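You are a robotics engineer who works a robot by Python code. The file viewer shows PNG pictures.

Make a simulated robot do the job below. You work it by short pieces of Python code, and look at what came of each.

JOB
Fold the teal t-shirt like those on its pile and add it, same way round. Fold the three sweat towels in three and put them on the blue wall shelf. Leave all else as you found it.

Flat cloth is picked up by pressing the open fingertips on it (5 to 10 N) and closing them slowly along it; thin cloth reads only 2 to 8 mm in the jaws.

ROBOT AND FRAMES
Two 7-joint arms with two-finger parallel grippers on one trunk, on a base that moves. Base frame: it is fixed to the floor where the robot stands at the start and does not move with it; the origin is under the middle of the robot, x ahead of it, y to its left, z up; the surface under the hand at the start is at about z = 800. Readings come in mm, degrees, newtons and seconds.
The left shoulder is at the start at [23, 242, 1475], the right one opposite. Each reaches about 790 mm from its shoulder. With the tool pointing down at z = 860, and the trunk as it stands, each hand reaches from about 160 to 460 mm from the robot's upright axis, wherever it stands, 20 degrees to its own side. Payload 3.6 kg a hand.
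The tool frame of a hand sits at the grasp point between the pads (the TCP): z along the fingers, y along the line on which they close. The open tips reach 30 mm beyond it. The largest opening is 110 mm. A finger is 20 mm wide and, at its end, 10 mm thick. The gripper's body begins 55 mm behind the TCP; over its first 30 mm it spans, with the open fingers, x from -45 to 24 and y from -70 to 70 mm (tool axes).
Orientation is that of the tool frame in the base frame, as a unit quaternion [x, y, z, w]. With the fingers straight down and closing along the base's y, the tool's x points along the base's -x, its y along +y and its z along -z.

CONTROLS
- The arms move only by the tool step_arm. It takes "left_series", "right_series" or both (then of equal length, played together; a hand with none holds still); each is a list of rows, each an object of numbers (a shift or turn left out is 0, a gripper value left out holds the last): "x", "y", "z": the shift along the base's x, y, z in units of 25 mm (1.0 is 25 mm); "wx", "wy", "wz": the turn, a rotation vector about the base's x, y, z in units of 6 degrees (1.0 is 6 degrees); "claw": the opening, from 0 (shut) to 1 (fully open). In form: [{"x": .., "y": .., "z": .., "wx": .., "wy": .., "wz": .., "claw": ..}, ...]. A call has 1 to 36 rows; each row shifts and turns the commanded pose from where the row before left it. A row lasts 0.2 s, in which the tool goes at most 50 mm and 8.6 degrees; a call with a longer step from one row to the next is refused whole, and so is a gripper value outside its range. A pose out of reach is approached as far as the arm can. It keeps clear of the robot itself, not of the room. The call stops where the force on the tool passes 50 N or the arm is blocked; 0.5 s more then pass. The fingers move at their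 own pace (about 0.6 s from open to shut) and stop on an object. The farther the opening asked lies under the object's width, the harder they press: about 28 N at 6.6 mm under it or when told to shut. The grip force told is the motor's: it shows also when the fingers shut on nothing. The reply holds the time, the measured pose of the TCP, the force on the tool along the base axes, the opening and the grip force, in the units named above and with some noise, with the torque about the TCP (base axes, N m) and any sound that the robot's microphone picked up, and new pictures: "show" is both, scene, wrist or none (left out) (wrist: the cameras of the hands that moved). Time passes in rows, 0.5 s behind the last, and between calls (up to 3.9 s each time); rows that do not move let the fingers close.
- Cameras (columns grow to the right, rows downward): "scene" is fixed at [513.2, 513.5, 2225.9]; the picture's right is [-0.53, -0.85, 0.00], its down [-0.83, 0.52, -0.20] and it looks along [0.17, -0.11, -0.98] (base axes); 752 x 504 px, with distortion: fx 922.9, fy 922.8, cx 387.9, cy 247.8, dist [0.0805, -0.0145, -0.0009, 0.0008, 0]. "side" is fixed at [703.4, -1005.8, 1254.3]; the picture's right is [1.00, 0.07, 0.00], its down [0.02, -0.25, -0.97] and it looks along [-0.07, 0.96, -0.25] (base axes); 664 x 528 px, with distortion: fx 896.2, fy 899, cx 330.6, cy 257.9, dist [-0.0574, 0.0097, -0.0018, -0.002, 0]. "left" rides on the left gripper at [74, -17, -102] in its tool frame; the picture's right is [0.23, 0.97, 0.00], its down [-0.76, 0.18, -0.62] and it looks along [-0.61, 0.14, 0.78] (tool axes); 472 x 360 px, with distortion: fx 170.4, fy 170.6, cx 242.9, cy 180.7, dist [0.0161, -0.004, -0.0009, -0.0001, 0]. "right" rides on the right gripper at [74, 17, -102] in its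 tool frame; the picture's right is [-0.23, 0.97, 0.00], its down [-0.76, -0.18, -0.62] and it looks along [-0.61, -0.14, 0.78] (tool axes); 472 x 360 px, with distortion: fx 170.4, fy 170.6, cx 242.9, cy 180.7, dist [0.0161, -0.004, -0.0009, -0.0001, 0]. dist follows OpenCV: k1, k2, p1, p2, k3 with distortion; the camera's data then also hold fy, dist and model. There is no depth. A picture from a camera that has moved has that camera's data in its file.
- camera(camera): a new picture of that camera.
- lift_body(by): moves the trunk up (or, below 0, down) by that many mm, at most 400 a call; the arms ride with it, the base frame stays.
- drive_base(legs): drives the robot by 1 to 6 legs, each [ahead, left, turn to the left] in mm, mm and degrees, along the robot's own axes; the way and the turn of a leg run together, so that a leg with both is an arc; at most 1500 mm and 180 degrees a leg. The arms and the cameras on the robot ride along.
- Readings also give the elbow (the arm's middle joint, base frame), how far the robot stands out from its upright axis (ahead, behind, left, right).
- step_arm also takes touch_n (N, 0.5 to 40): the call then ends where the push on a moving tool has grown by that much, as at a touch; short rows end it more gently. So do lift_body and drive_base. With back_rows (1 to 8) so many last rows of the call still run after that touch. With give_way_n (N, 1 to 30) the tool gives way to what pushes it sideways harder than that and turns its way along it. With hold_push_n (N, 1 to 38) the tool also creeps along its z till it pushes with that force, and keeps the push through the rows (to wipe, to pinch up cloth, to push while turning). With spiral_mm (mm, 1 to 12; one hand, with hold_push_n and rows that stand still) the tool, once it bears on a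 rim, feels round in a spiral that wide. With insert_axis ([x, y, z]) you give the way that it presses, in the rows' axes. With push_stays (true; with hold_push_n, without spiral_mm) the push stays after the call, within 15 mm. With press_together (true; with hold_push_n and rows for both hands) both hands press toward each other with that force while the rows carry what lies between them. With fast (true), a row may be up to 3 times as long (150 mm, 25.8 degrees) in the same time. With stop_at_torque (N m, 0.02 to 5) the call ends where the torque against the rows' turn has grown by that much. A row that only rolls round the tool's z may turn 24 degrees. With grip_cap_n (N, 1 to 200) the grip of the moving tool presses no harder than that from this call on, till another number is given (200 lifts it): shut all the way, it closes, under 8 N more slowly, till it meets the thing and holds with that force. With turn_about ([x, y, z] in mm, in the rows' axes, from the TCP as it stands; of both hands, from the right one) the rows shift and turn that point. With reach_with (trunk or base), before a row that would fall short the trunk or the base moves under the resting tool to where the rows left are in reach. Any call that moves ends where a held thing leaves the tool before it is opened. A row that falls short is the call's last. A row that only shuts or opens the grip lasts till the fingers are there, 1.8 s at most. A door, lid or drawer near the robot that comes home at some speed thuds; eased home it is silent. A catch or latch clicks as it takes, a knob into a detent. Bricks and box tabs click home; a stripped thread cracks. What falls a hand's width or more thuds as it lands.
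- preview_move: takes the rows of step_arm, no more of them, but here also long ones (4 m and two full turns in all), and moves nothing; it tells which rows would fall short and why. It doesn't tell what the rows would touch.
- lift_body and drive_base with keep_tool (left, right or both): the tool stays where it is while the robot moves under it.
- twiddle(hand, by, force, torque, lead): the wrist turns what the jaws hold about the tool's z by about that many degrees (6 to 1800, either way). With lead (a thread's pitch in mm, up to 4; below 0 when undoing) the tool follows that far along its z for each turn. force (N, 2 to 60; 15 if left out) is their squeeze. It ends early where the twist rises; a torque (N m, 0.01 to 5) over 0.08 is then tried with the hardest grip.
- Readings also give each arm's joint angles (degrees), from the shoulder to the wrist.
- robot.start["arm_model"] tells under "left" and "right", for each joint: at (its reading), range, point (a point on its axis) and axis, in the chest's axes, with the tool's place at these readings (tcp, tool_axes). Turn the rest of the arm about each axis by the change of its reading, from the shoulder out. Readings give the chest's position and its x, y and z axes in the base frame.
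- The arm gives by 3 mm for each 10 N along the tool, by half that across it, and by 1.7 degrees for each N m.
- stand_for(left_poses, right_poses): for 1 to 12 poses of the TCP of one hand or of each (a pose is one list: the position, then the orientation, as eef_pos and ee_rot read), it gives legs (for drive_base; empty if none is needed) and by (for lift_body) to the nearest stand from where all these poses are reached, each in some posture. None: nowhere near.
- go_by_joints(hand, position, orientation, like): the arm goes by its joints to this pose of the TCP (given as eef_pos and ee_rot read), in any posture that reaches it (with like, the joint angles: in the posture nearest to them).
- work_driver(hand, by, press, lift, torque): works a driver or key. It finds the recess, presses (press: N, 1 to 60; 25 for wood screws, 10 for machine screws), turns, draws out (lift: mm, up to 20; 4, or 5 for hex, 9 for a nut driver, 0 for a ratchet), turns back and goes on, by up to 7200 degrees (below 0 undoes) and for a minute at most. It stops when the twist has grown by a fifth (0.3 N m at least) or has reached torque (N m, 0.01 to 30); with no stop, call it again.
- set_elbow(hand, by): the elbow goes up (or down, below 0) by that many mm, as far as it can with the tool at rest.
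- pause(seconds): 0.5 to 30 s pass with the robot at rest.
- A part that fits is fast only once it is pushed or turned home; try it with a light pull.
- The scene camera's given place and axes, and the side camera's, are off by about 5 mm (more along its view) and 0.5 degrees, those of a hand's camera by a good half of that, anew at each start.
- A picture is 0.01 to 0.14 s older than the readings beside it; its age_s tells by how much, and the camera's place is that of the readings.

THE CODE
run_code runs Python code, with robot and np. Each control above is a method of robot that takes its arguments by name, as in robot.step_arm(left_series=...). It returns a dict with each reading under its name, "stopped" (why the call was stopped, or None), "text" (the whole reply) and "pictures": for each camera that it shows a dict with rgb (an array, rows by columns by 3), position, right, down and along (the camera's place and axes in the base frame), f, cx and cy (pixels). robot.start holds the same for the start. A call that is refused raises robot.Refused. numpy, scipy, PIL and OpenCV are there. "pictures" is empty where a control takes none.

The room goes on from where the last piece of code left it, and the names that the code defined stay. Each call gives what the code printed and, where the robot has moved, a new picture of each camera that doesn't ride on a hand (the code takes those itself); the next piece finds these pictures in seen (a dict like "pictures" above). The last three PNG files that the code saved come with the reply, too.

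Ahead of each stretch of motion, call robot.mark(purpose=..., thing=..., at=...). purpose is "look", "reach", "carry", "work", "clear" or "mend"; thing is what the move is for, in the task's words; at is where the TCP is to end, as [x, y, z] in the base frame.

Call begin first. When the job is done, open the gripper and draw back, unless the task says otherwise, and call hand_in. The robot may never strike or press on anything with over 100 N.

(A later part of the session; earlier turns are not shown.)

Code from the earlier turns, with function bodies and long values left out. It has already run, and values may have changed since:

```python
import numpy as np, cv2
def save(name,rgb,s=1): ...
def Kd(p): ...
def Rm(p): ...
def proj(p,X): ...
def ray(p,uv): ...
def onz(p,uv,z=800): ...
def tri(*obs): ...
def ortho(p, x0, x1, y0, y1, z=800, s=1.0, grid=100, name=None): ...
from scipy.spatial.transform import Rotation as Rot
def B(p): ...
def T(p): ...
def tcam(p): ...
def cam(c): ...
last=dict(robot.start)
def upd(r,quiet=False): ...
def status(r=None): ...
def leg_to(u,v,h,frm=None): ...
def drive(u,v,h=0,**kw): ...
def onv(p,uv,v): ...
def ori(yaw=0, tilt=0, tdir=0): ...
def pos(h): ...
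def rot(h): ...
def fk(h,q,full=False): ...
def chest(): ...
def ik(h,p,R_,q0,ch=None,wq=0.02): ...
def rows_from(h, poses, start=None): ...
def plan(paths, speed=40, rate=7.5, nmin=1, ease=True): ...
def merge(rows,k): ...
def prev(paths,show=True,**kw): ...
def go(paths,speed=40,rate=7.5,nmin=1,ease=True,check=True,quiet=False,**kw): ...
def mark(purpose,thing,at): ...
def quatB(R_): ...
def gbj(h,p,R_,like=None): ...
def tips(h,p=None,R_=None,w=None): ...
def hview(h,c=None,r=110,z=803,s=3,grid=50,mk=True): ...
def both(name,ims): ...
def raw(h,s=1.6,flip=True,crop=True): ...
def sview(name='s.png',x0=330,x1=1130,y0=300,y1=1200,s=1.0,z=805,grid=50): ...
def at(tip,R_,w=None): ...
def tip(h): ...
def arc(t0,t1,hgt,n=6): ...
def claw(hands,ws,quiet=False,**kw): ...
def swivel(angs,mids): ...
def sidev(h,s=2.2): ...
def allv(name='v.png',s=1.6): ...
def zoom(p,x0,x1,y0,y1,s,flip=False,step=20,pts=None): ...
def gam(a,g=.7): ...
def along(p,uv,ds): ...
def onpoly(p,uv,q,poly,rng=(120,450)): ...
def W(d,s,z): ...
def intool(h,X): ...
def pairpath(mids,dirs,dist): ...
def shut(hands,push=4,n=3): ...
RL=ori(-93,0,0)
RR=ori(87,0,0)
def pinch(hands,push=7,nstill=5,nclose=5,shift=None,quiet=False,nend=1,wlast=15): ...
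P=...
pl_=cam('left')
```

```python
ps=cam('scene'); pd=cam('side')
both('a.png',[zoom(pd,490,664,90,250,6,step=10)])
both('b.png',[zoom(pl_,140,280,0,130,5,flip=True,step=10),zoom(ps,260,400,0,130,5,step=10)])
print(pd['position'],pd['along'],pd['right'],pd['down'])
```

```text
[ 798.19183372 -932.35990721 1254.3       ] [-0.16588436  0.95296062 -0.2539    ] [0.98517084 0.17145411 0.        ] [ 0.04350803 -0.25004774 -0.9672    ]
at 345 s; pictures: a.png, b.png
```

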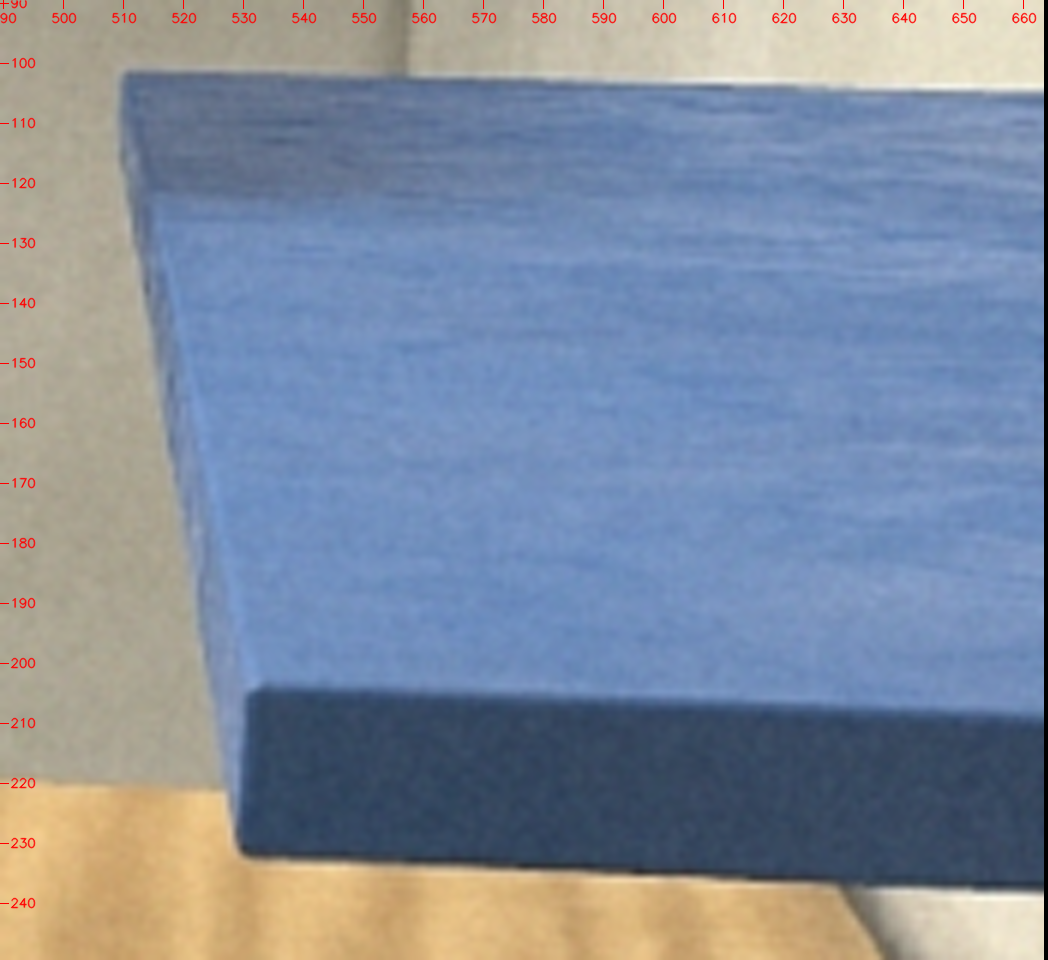

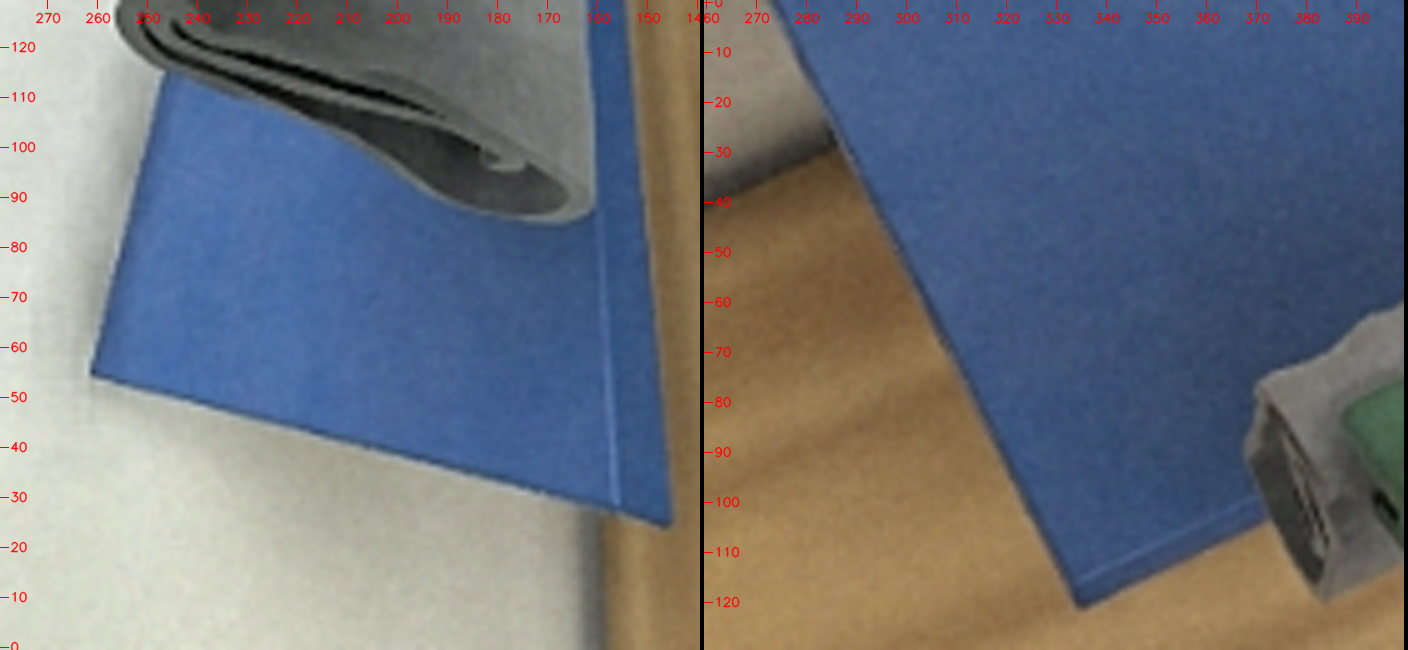

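```python
print('front-left top',tri((pl_,(155.5,27.5)),(ps,(333.2,116.5))), tri((pl_,(155.5,27.5)),(pd,(510,101.2))), tri((ps,(333.2,116.5)),(pd,(510,101.2))))
print('front-left bottom',tri((pl_,(145,24)),(ps,(335,121.5))))
for z in (1135,1140,1145):
    print(z,'L cam front',onz(pl_,(155.5,27.5),z).round(),'back',onz(pl_,(261.3,54.5),z).round(),'side far',onz(pd,(510,101.2),z).round(),'near',onz(pd,(530.5,204),z).round())
# pitch of the side camera from table corners / edges
for uv in [(303,212),(200,318),(100,421),(635,238),(663,281)]: print(uv,onz(pd,uv,802).round())
o,v1=ray(pd,(530.5,204)); o,v2=ray(pd,(529,232)); print('thickness per 1000 mm',(v1[2]/v1[1]-v2[2]/v2[1])*1000)
save('a.png',zoom(pd,0,340,190,528,3,step=20))
```

```text
front-left top (array([ 841. ,  451.2, 1133.6]), [5.4, 5.4]) (array([ 832.3,  456.8, 1140.9]), [1.1, 1.1]) (array([ 834.9,  446.8, 1142.3]), [3.9, 3.9])
front-left bottom (array([ 838.9,  450.9, 1119. ]), [5.8, 5.8])
1135 L cam front [ 839.  457. 1135.] back [1139.  455. 1135.] side far [ 833.  520. 1135.] near [ 830. -319. 1135.]
1140 L cam front [ 834.  457. 1140.] back [1128.  455. 1140.] side far [ 831.  459. 1140.] near [ 829. -345. 1140.]
1145 L cam front [ 830.  457. 1145.] back [1117.  455. 1145.] side far [ 830.  398. 1145.] near [ 827. -371. 1145.]
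(303, 212) [ 359. 1192.  802.]
(200, 318) [363. 361. 802.]
(100, 421) [365. -26. 802.]
(635, 238) [1130. 1046.  802.]
(663, 281) [1129.  705.  802.]
thickness per 1000 mm 31.865999897022046
at 345 s; pictures: a.png
```

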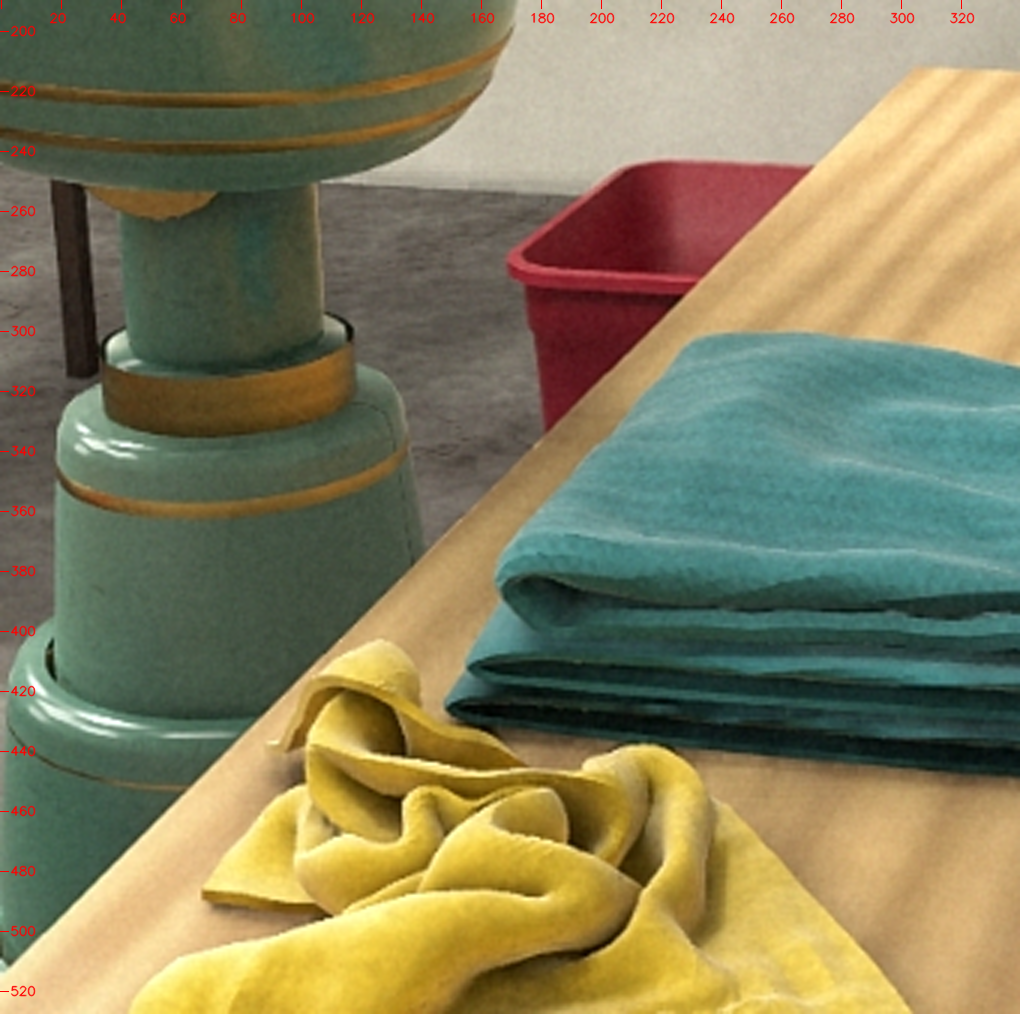

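```python
pl=[(900,1300,62),(1020,1280,65),(1018,1257,64),(985,1243,60),(940,1210,55),(898,1166,50)]
vv=[410,425,425,425,425,425]
P={'left':[at((u,v,z),ori(-90,t,0)) for v,(u,z,t) in zip(vv,pl)],'right':[at((u,v-221,z-1),ori(90,t,0)) for v,(u,z,t) in zip(vv,pl)]}
mark('carry','folded grey sweat towel',(875,425,1185))
t=prev(P,speed=25)
if 'fall short' not in t:
    go({h:P[h][:2] for h in P},speed=35,quiet=True)
    go({h:P[h][2:] for h in P},speed=18)
    sview('a.png',x0=760,x1=1100,y0=100,y1=520,s=2.2,z=1148)
    both('b.png',[raw('left',2.5),raw('right',2.5)])
    save('c.png',zoom(cam('side'),460,664,40,180,6))
```

```text
preview N=18 k=1: every row is in reach
t=350.6 stop=None 
 left: p=[ 875.1  424.9 1185.1] z=[ 0.77  0.   -0.63] y=[0.63 0.   0.77] F=[-0.7 -0.6  0.8] w=6.5 g=7.8 elb=[ 532.  637. 1321.] q=[92, 26, -92, 80, 64, -71, -3]
 right: p=[ 875.7  204.  1184.4] z=[ 0.77 -0.   -0.64] y=[-0.64  0.   -0.77] F=[-0.3  0.2 -1.4] w=6.5 g=18.2 elb=[ 545.  -17. 1275.] q=[81, 16, -75, 74, 58, -83, -5]
 base u,v,h=203,282,0.2 chest=[ 222.  284. 1329.] cz=[0.05 0.   1.  ] travel=[-443.0, 320.0] out=[700.0, 330.0, 420.0, 380.0]
at 351 s; pictures: scene, side, a.png, c.png
```

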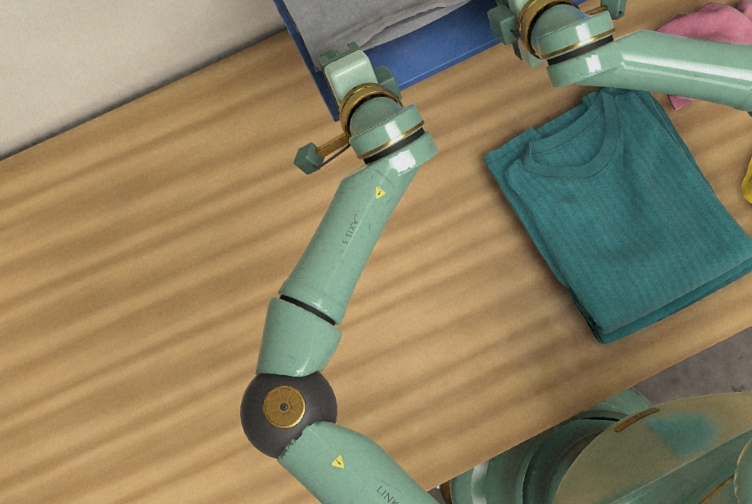

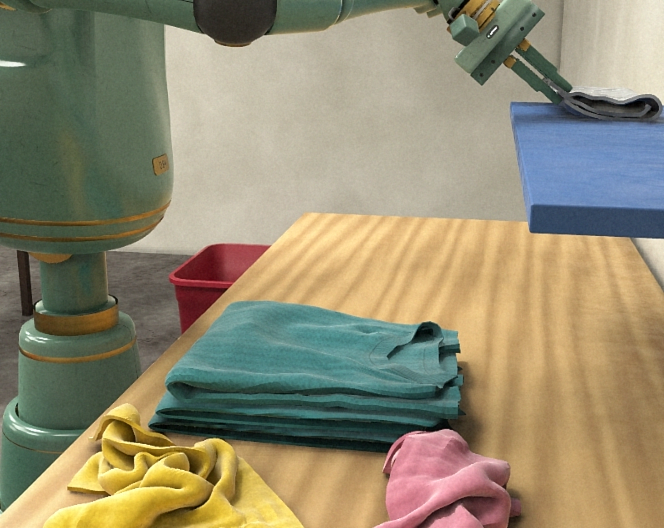

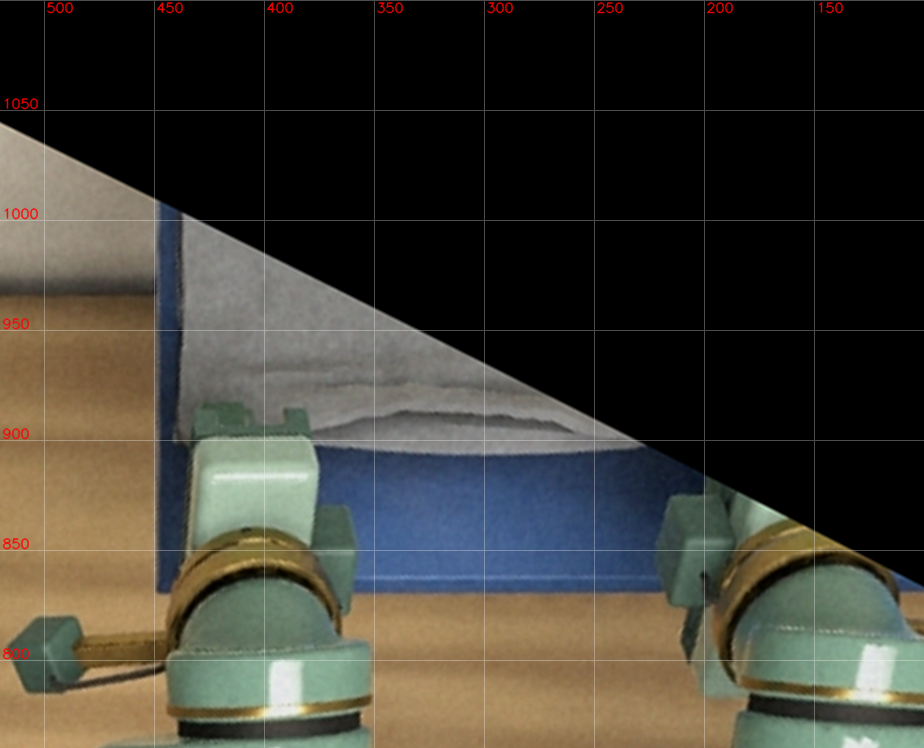

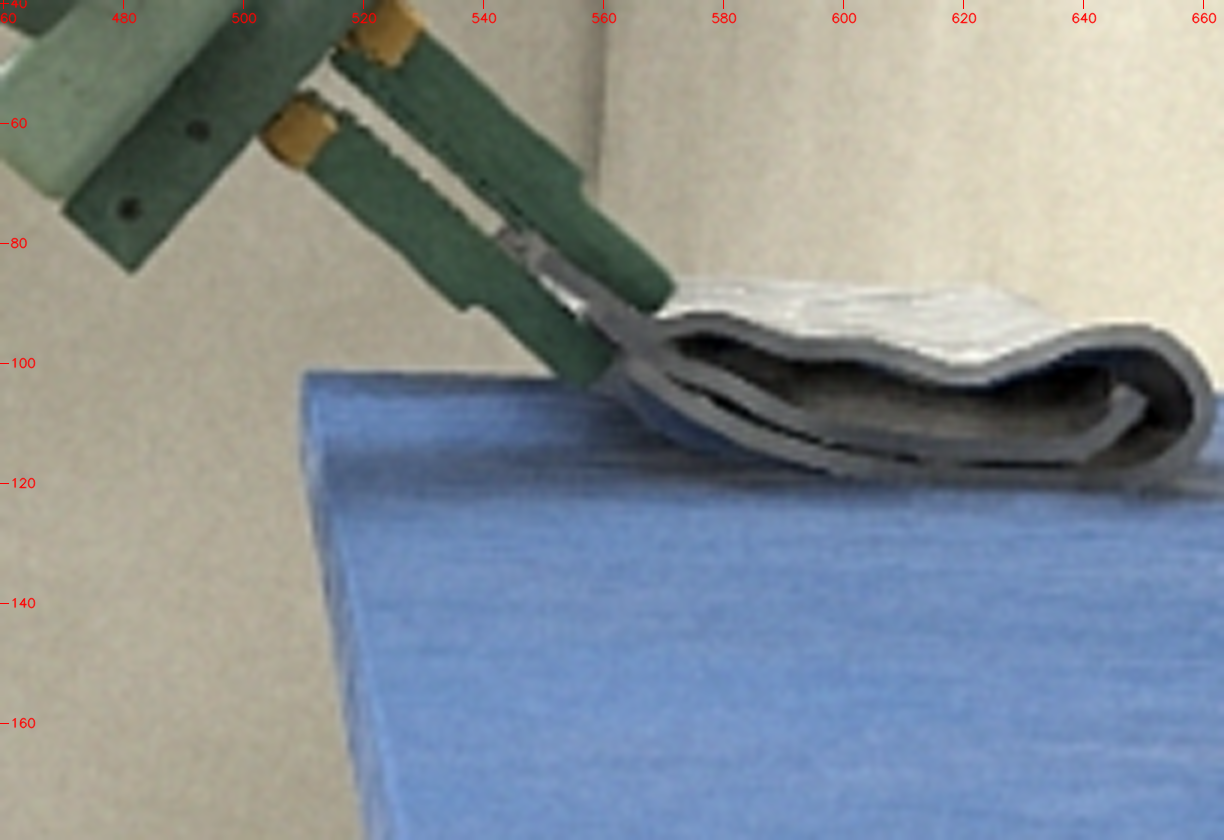

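```python
R1=ori(-90,50,0); R2=ori(90,50,0)
mark('clear','folded grey sweat towel',(760,425,1230))
go({'left':[at((895,425,1159),R1)],'right':[at((895,204,1158),R2)]},speed=10,quiet=True)
go({'left':[at((895,425,1161),R1,22)],'right':[at((895,204,1160),R2,22)]},speed=10,nmin=2,quiet=True)
go({'left':[at((872,425,1166),R1,24),at((835,425,1185),R1,26)],'right':[at((872,204,1165),R2,24),at((835,204,1185),R2,26)]},speed=14)
sview('a.png',x0=760,x1=1100,y0=100,y1=520,s=2.2,z=1148)
both('b.png',[hview('left',c=(960,330),r=150,s=2.4,z=1148,mk=False),hview('right',c=(960,250),r=150,s=2.4,z=1148,mk=False)])
save('c.png',zoom(cam('side'),460,664,40,180,6))
```

```text
t=353.8 stop=None 
 left: p=[ 812.1  424.6 1205. ] z=[ 0.77  0.   -0.64] y=[0.64 0.   0.77] F=[-0.6  0.1  0.9] w=25.4 g=0.0 elb=[ 517.  673. 1337.] q=[95, 33, -93, 98, 67, -82, 8]
 right: p=[ 811.5  204.2 1205.8] z=[ 0.77 -0.   -0.64] y=[-0.64  0.   -0.77] F=[ 0.1 -0.3 -1.3] w=24.6 g=0.0 elb=[ 537.  -50. 1274.] q=[81, 22, -74, 94, 63, -99, 8]
 base u,v,h=203,282,0.2 chest=[ 222.  284. 1330.] cz=[0.05 0.   1.  ] travel=[-443.0, 320.0] out=[650.0, 330.0, 450.0, 400.0]
at 354 s; pictures: scene, side, a.png, b.png, c.png
```

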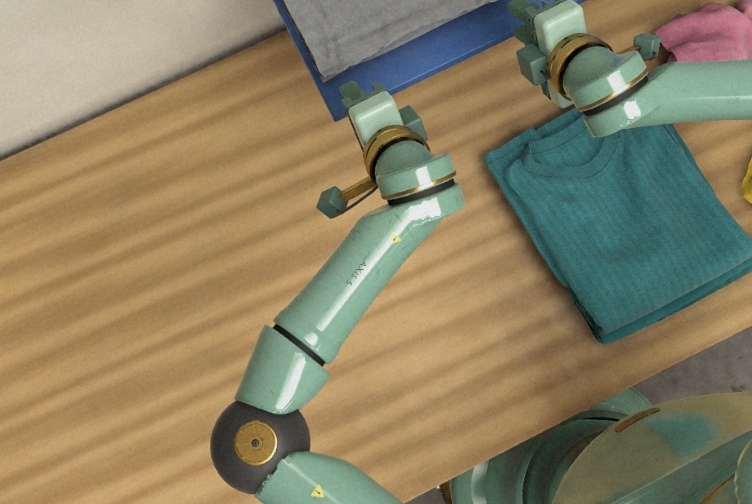

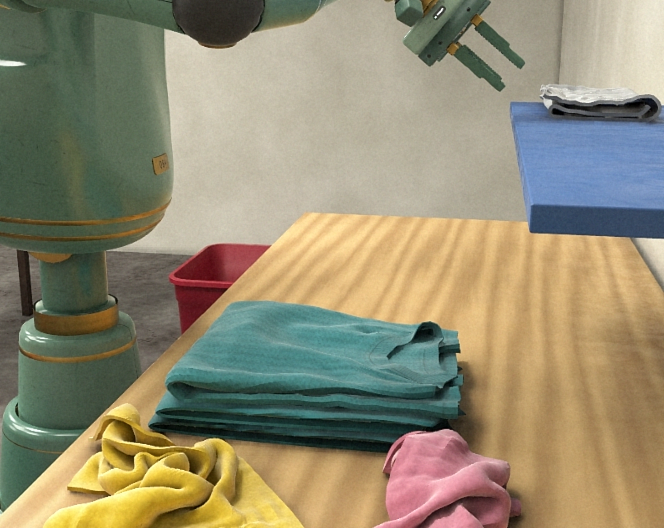

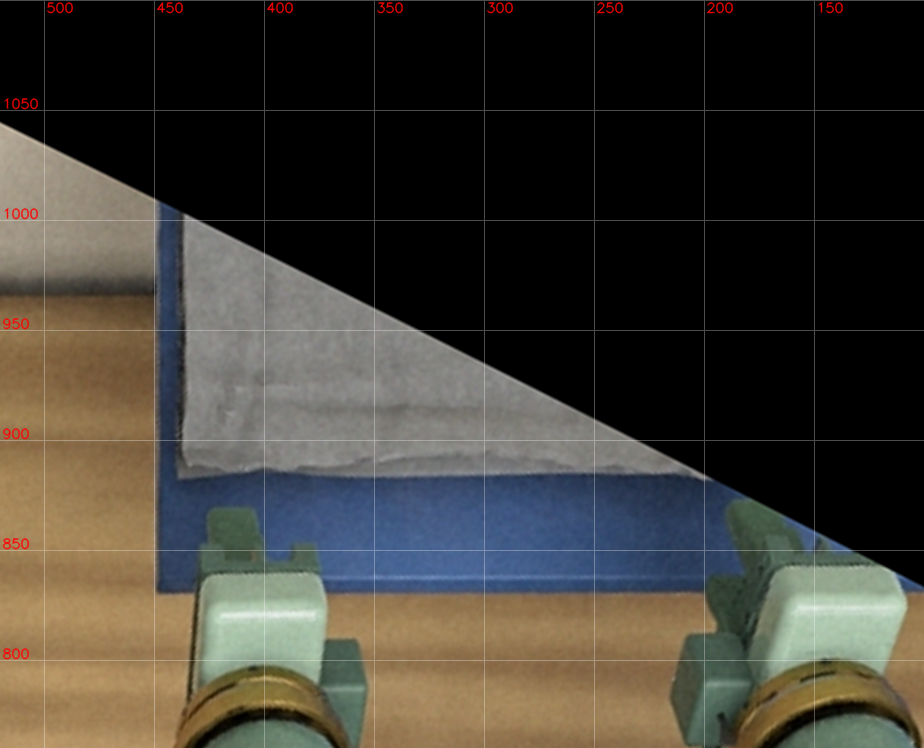

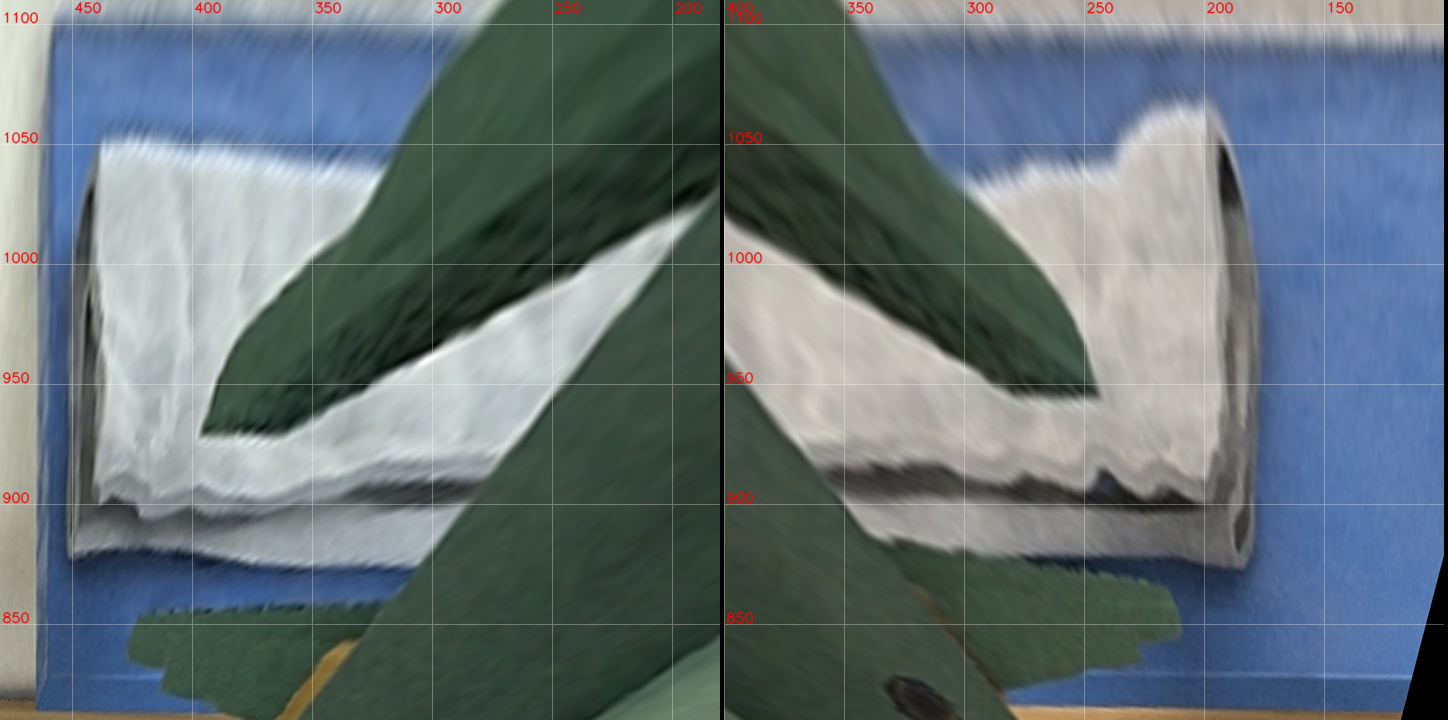

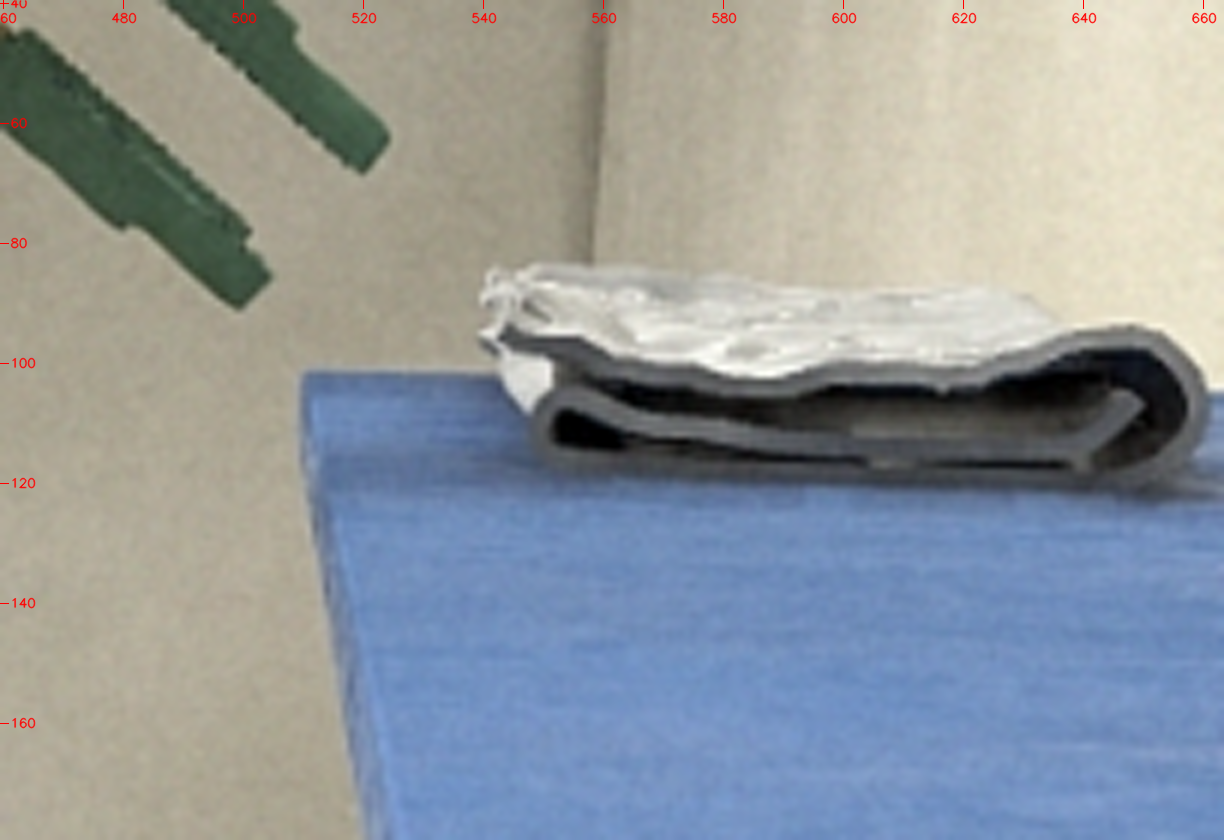

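```python
print([k for k in robot.start['pictures']])
p0=robot.start['pictures']['scene']; pd=cam('side')
save('a.png',zoom(p0,620,752,0,130,8,step=10))
save('b.png',zoom(pd,360,560,410,528,7,step=10))
```

```text
['scene', 'right', 'left', 'side']
at 354 s; pictures: a.png, b.png
```

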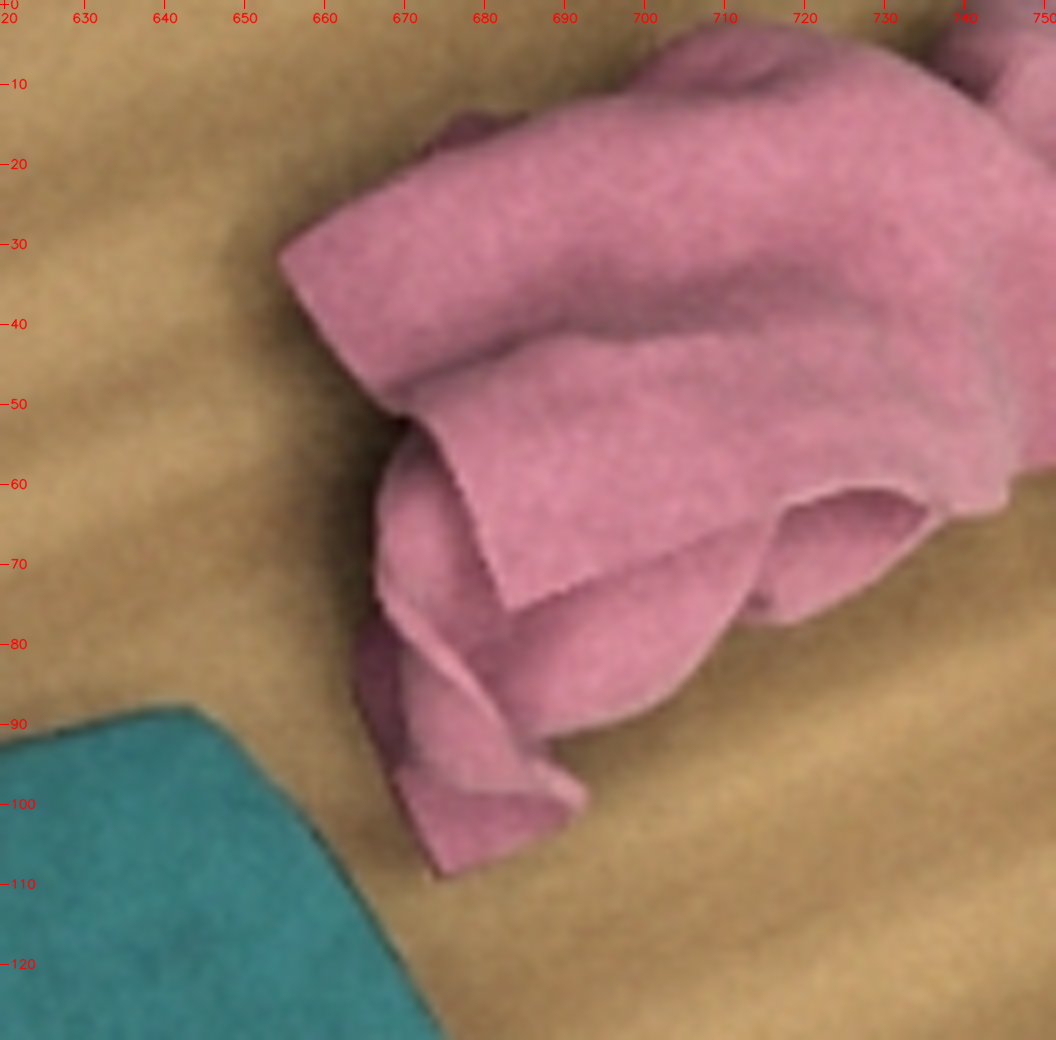

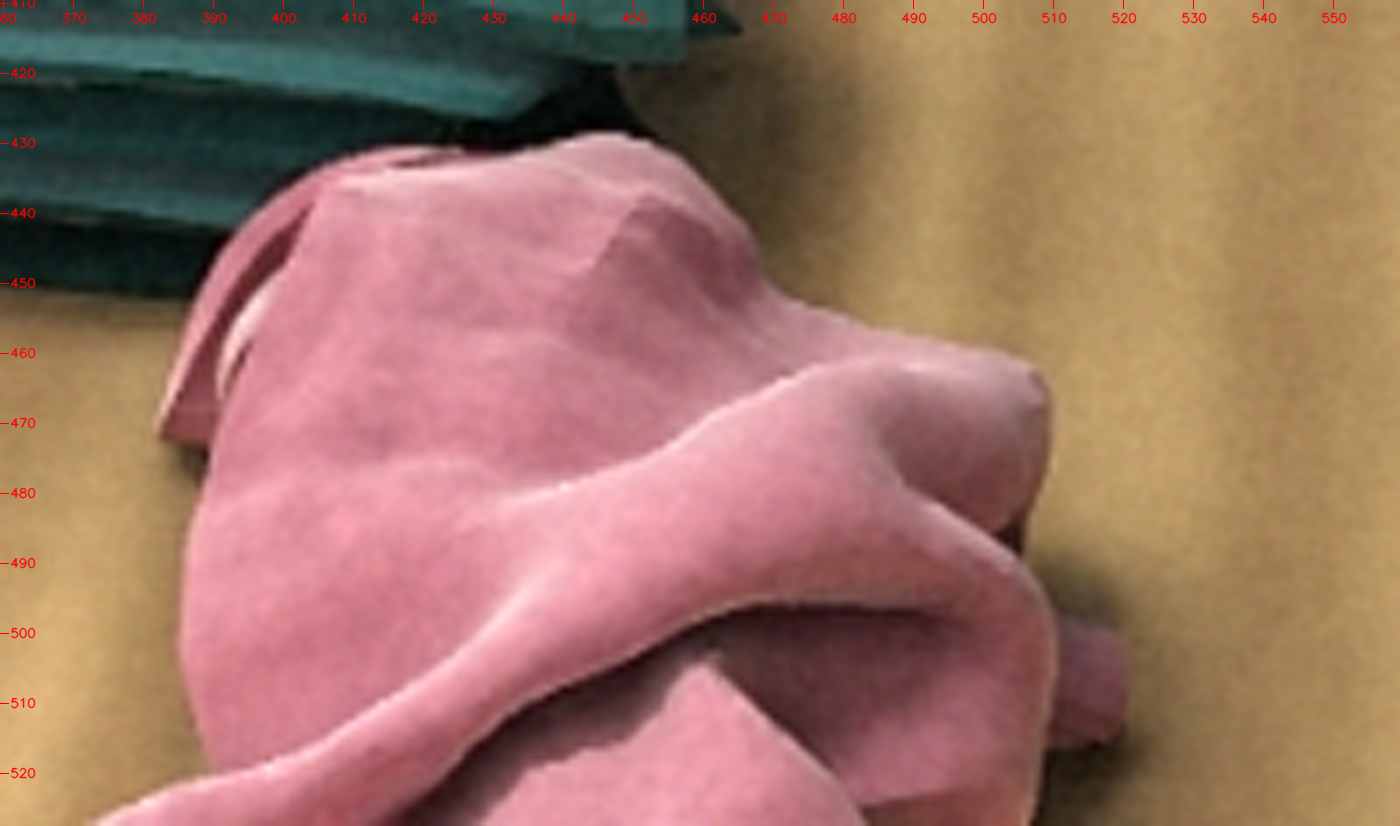

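```python
S0={k:tcam(v) for k,v in robot.start['pictures'].items()}
print('c1',tri((S0['scene'],(683,75.5)),(pd,(406,436))))
print('c2',tri((S0['scene'],(674.5,109)),(pd,(382.5,471))), tri((S0['scene'],(692,99.5)),(pd,(382.5,471))))
print('fold',onz(S0['scene'],(654.5,32),840))
for k in ['left','right']: print(k,S0[k]['position'].round(),S0[k]['along'].round(2))
both('a.png',[cv2.resize(np.ascontiguousarray(S0[k]['rgb'][::-1,::-1]),None,fx=2,fy=2,interpolation=cv2.INTER_CUBIC) for k in ['left','right']])
```

```text
c1 (array([ 742.2, -102.1,  852.8]), [11.0, 11.0])
c2 (array([713.5, -86.2, 802.1]), [7.2, 7.2]) (array([ 714.3, -112.2,  815.6]), [5.2, 5.2])
fold [ 839.94071637 -104.01800873  840.        ]
left [ 310.  260. 1143.] [ 0.59  0.2  -0.78]
right [ 321.  -94. 1151.] [ 0.61 -0.08 -0.79]
at 354 s; pictures: a.png
```

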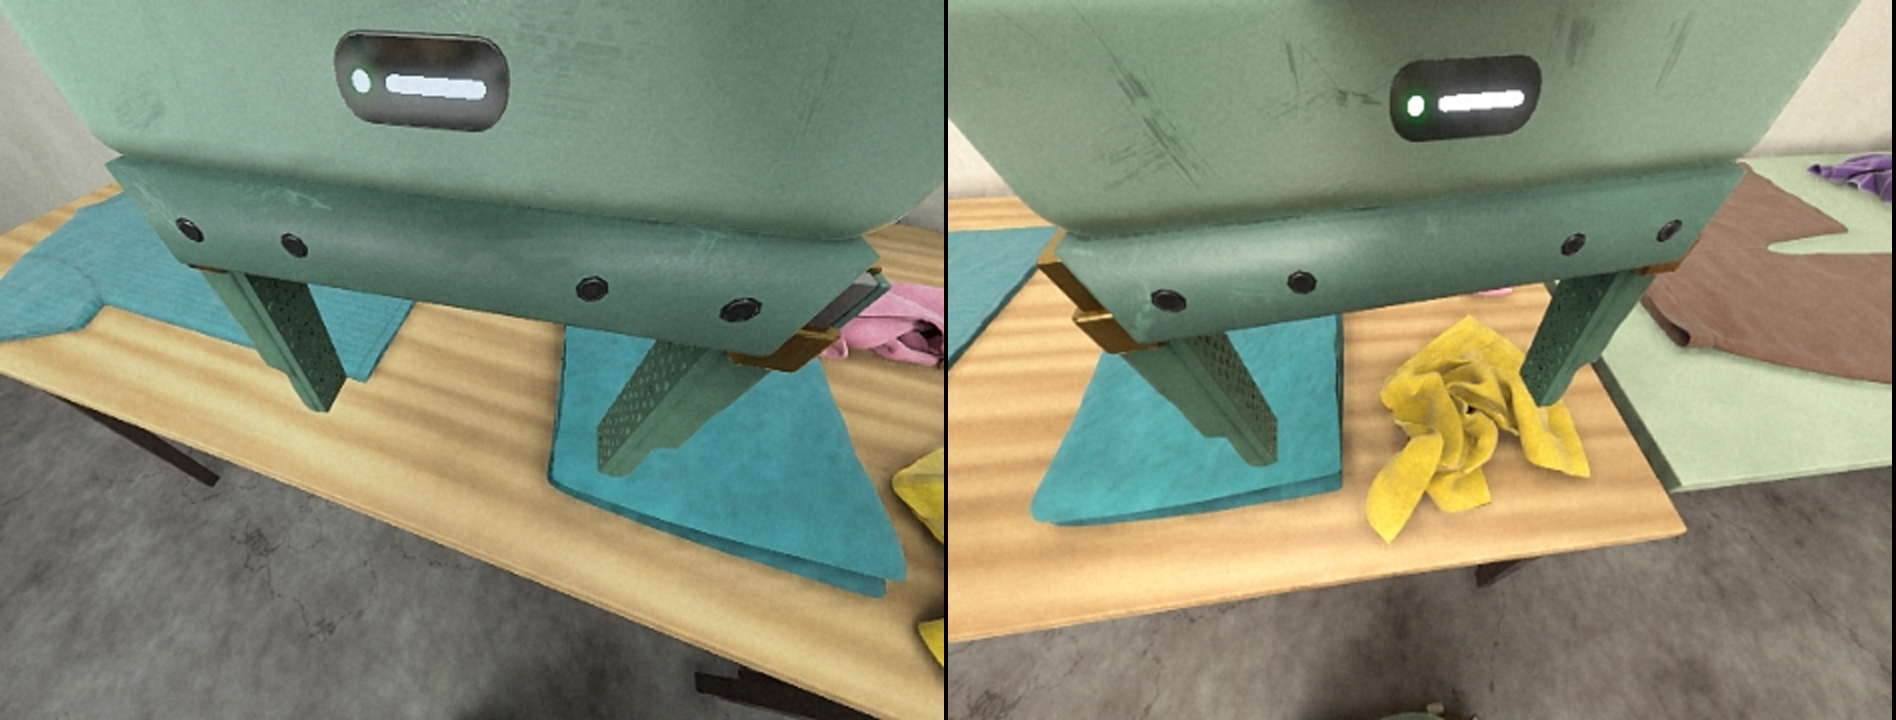

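```python
save('a.png',zoom(S0['right'],140,275,80,210,8,flip=True,step=10))
save('b.png',zoom(pd,30,320,390,528,5,step=10))
ortho(S0['right'],340,720,-400,-20,z=812,s=2.6,grid=50,name='c.png')
```

```text
at 354 s; pictures: a.png, b.png, c.png
```

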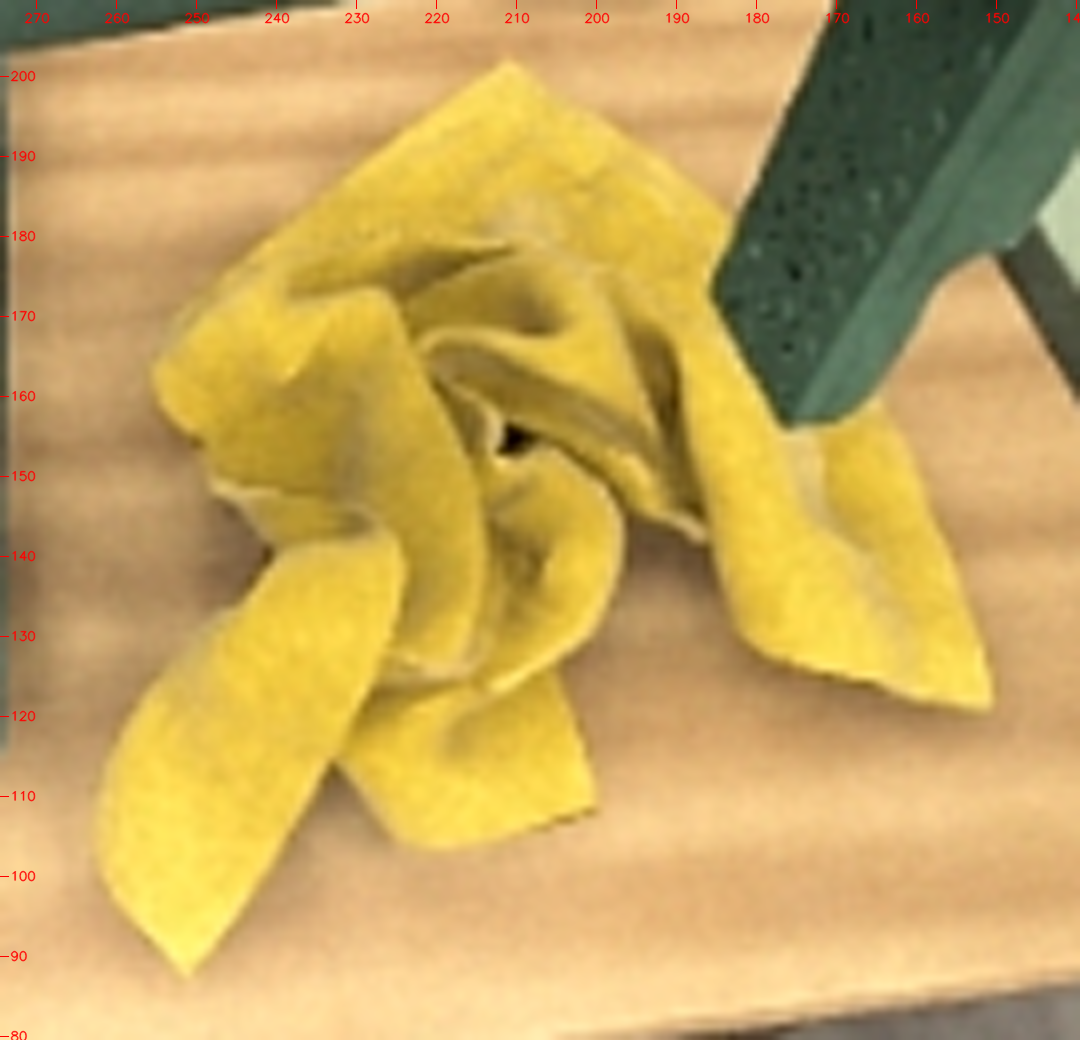

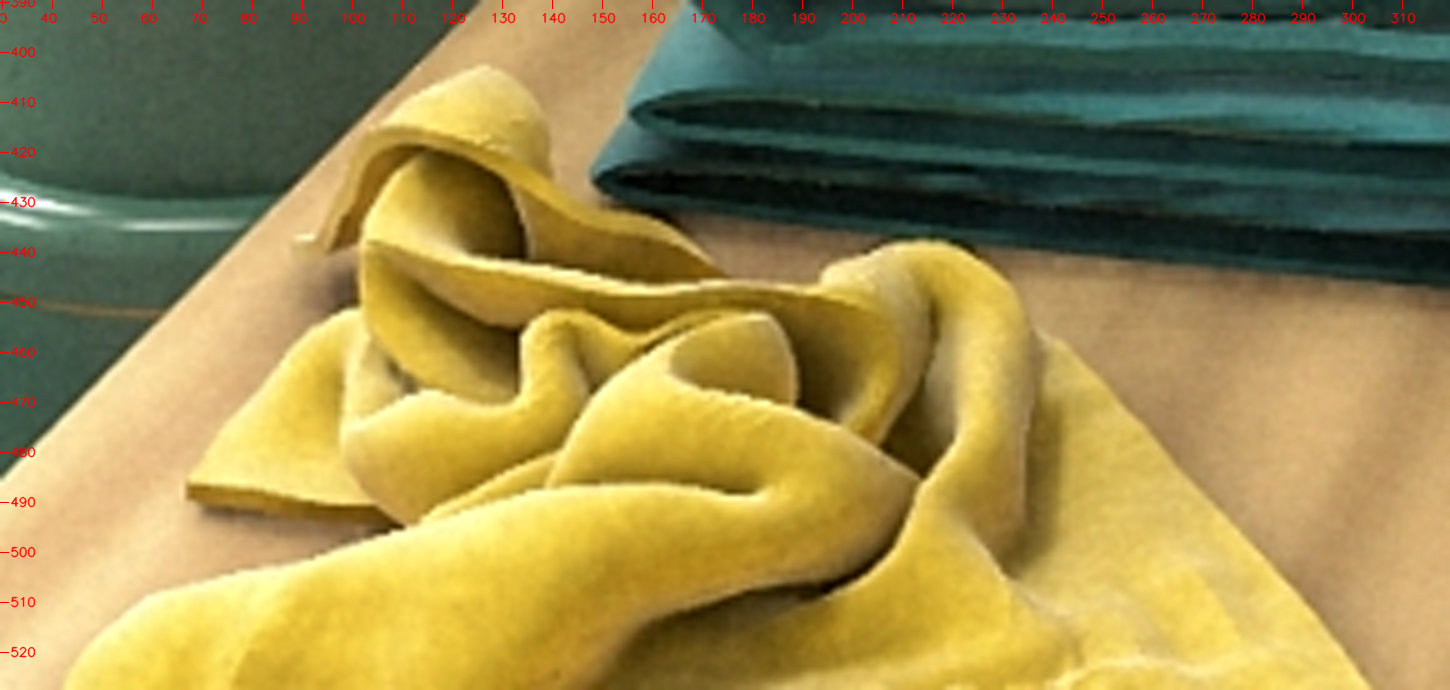

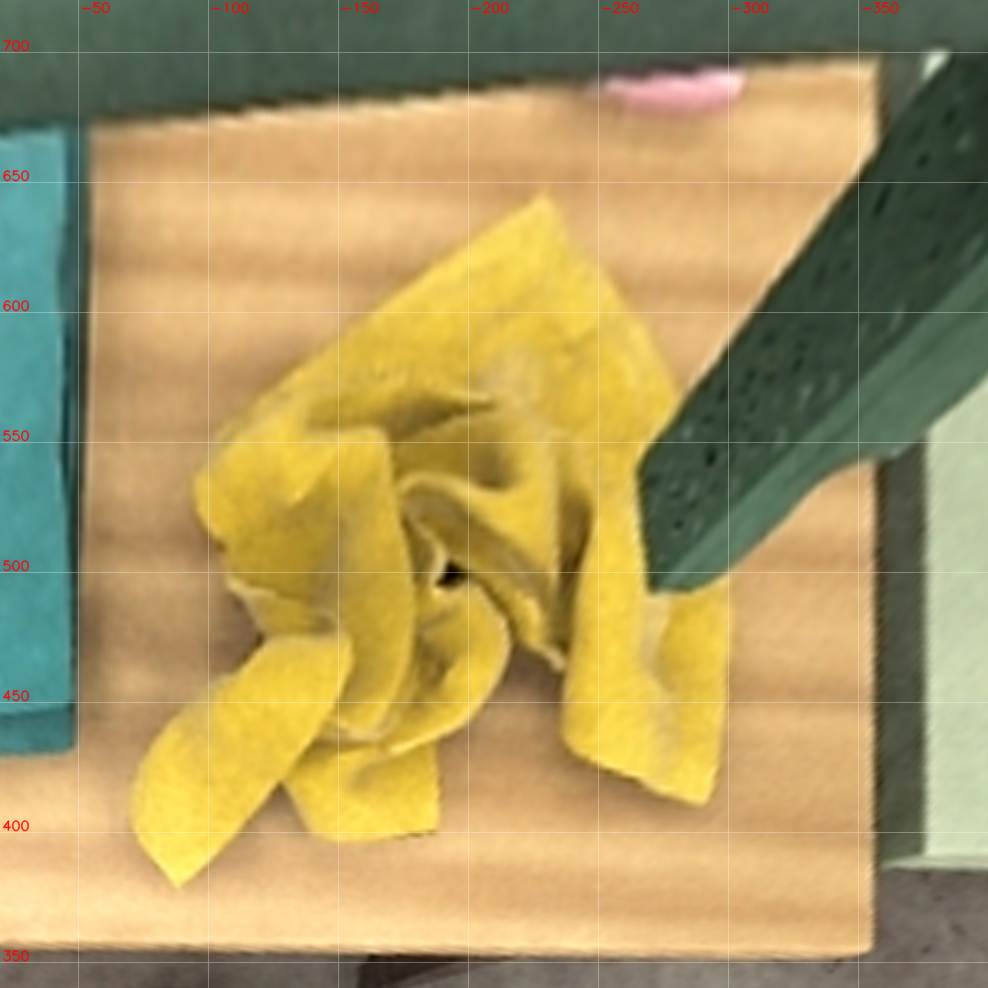

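```python
print('leg',onz(S0['right'],(205,66.5),0).round(),onz(S0['left'],(123,15),0).round(), tri((S0['right'],(205,66.5)),(S0['left'],(123,15))))
print('F',onz(S0['right'],(210.5,202),803).round(),'N',[onz(S0['right'],(150.5,120.5),z).round() for z in (803,815,830)])
def pose(tp,R_):
    p,_,_=at(tp,R_); return list(B(p))+list((Rot.from_euler('z',-5.6,degrees=True)*R_).as_quat())
print(robot.stand_for(left_poses=[pose((640,-232,800),ori(-146))],right_poses=[pose((428,-288,800),ori(0))]))
save('a.png',gam(zoom(S0['right'],130,330,0,100,5,flip=True),0.6) if True else None)
```

```text
leg [ 378. -319.    0.] [ 400. -317.    0.] (array([ 389.2, -317.8,    0.8]), [10.8, 10.8])
F [ 653. -234.  803.] N [array([ 412., -296.,  803.]), array([ 409., -289.,  815.]), array([ 405., -280.,  830.])]
{'stopped': None, 'text': 'legs: [[75.0, -300.0, 0.0], [0.0, 0.0, -30.0]]\nby: -100.0', 'legs': [[75.0, -300.0, 0.0], [0.0, 0.0, -30.0]], 'by': -100.0, 'pictures': {}}
at 354 s; pictures: scene, side, a.png
```

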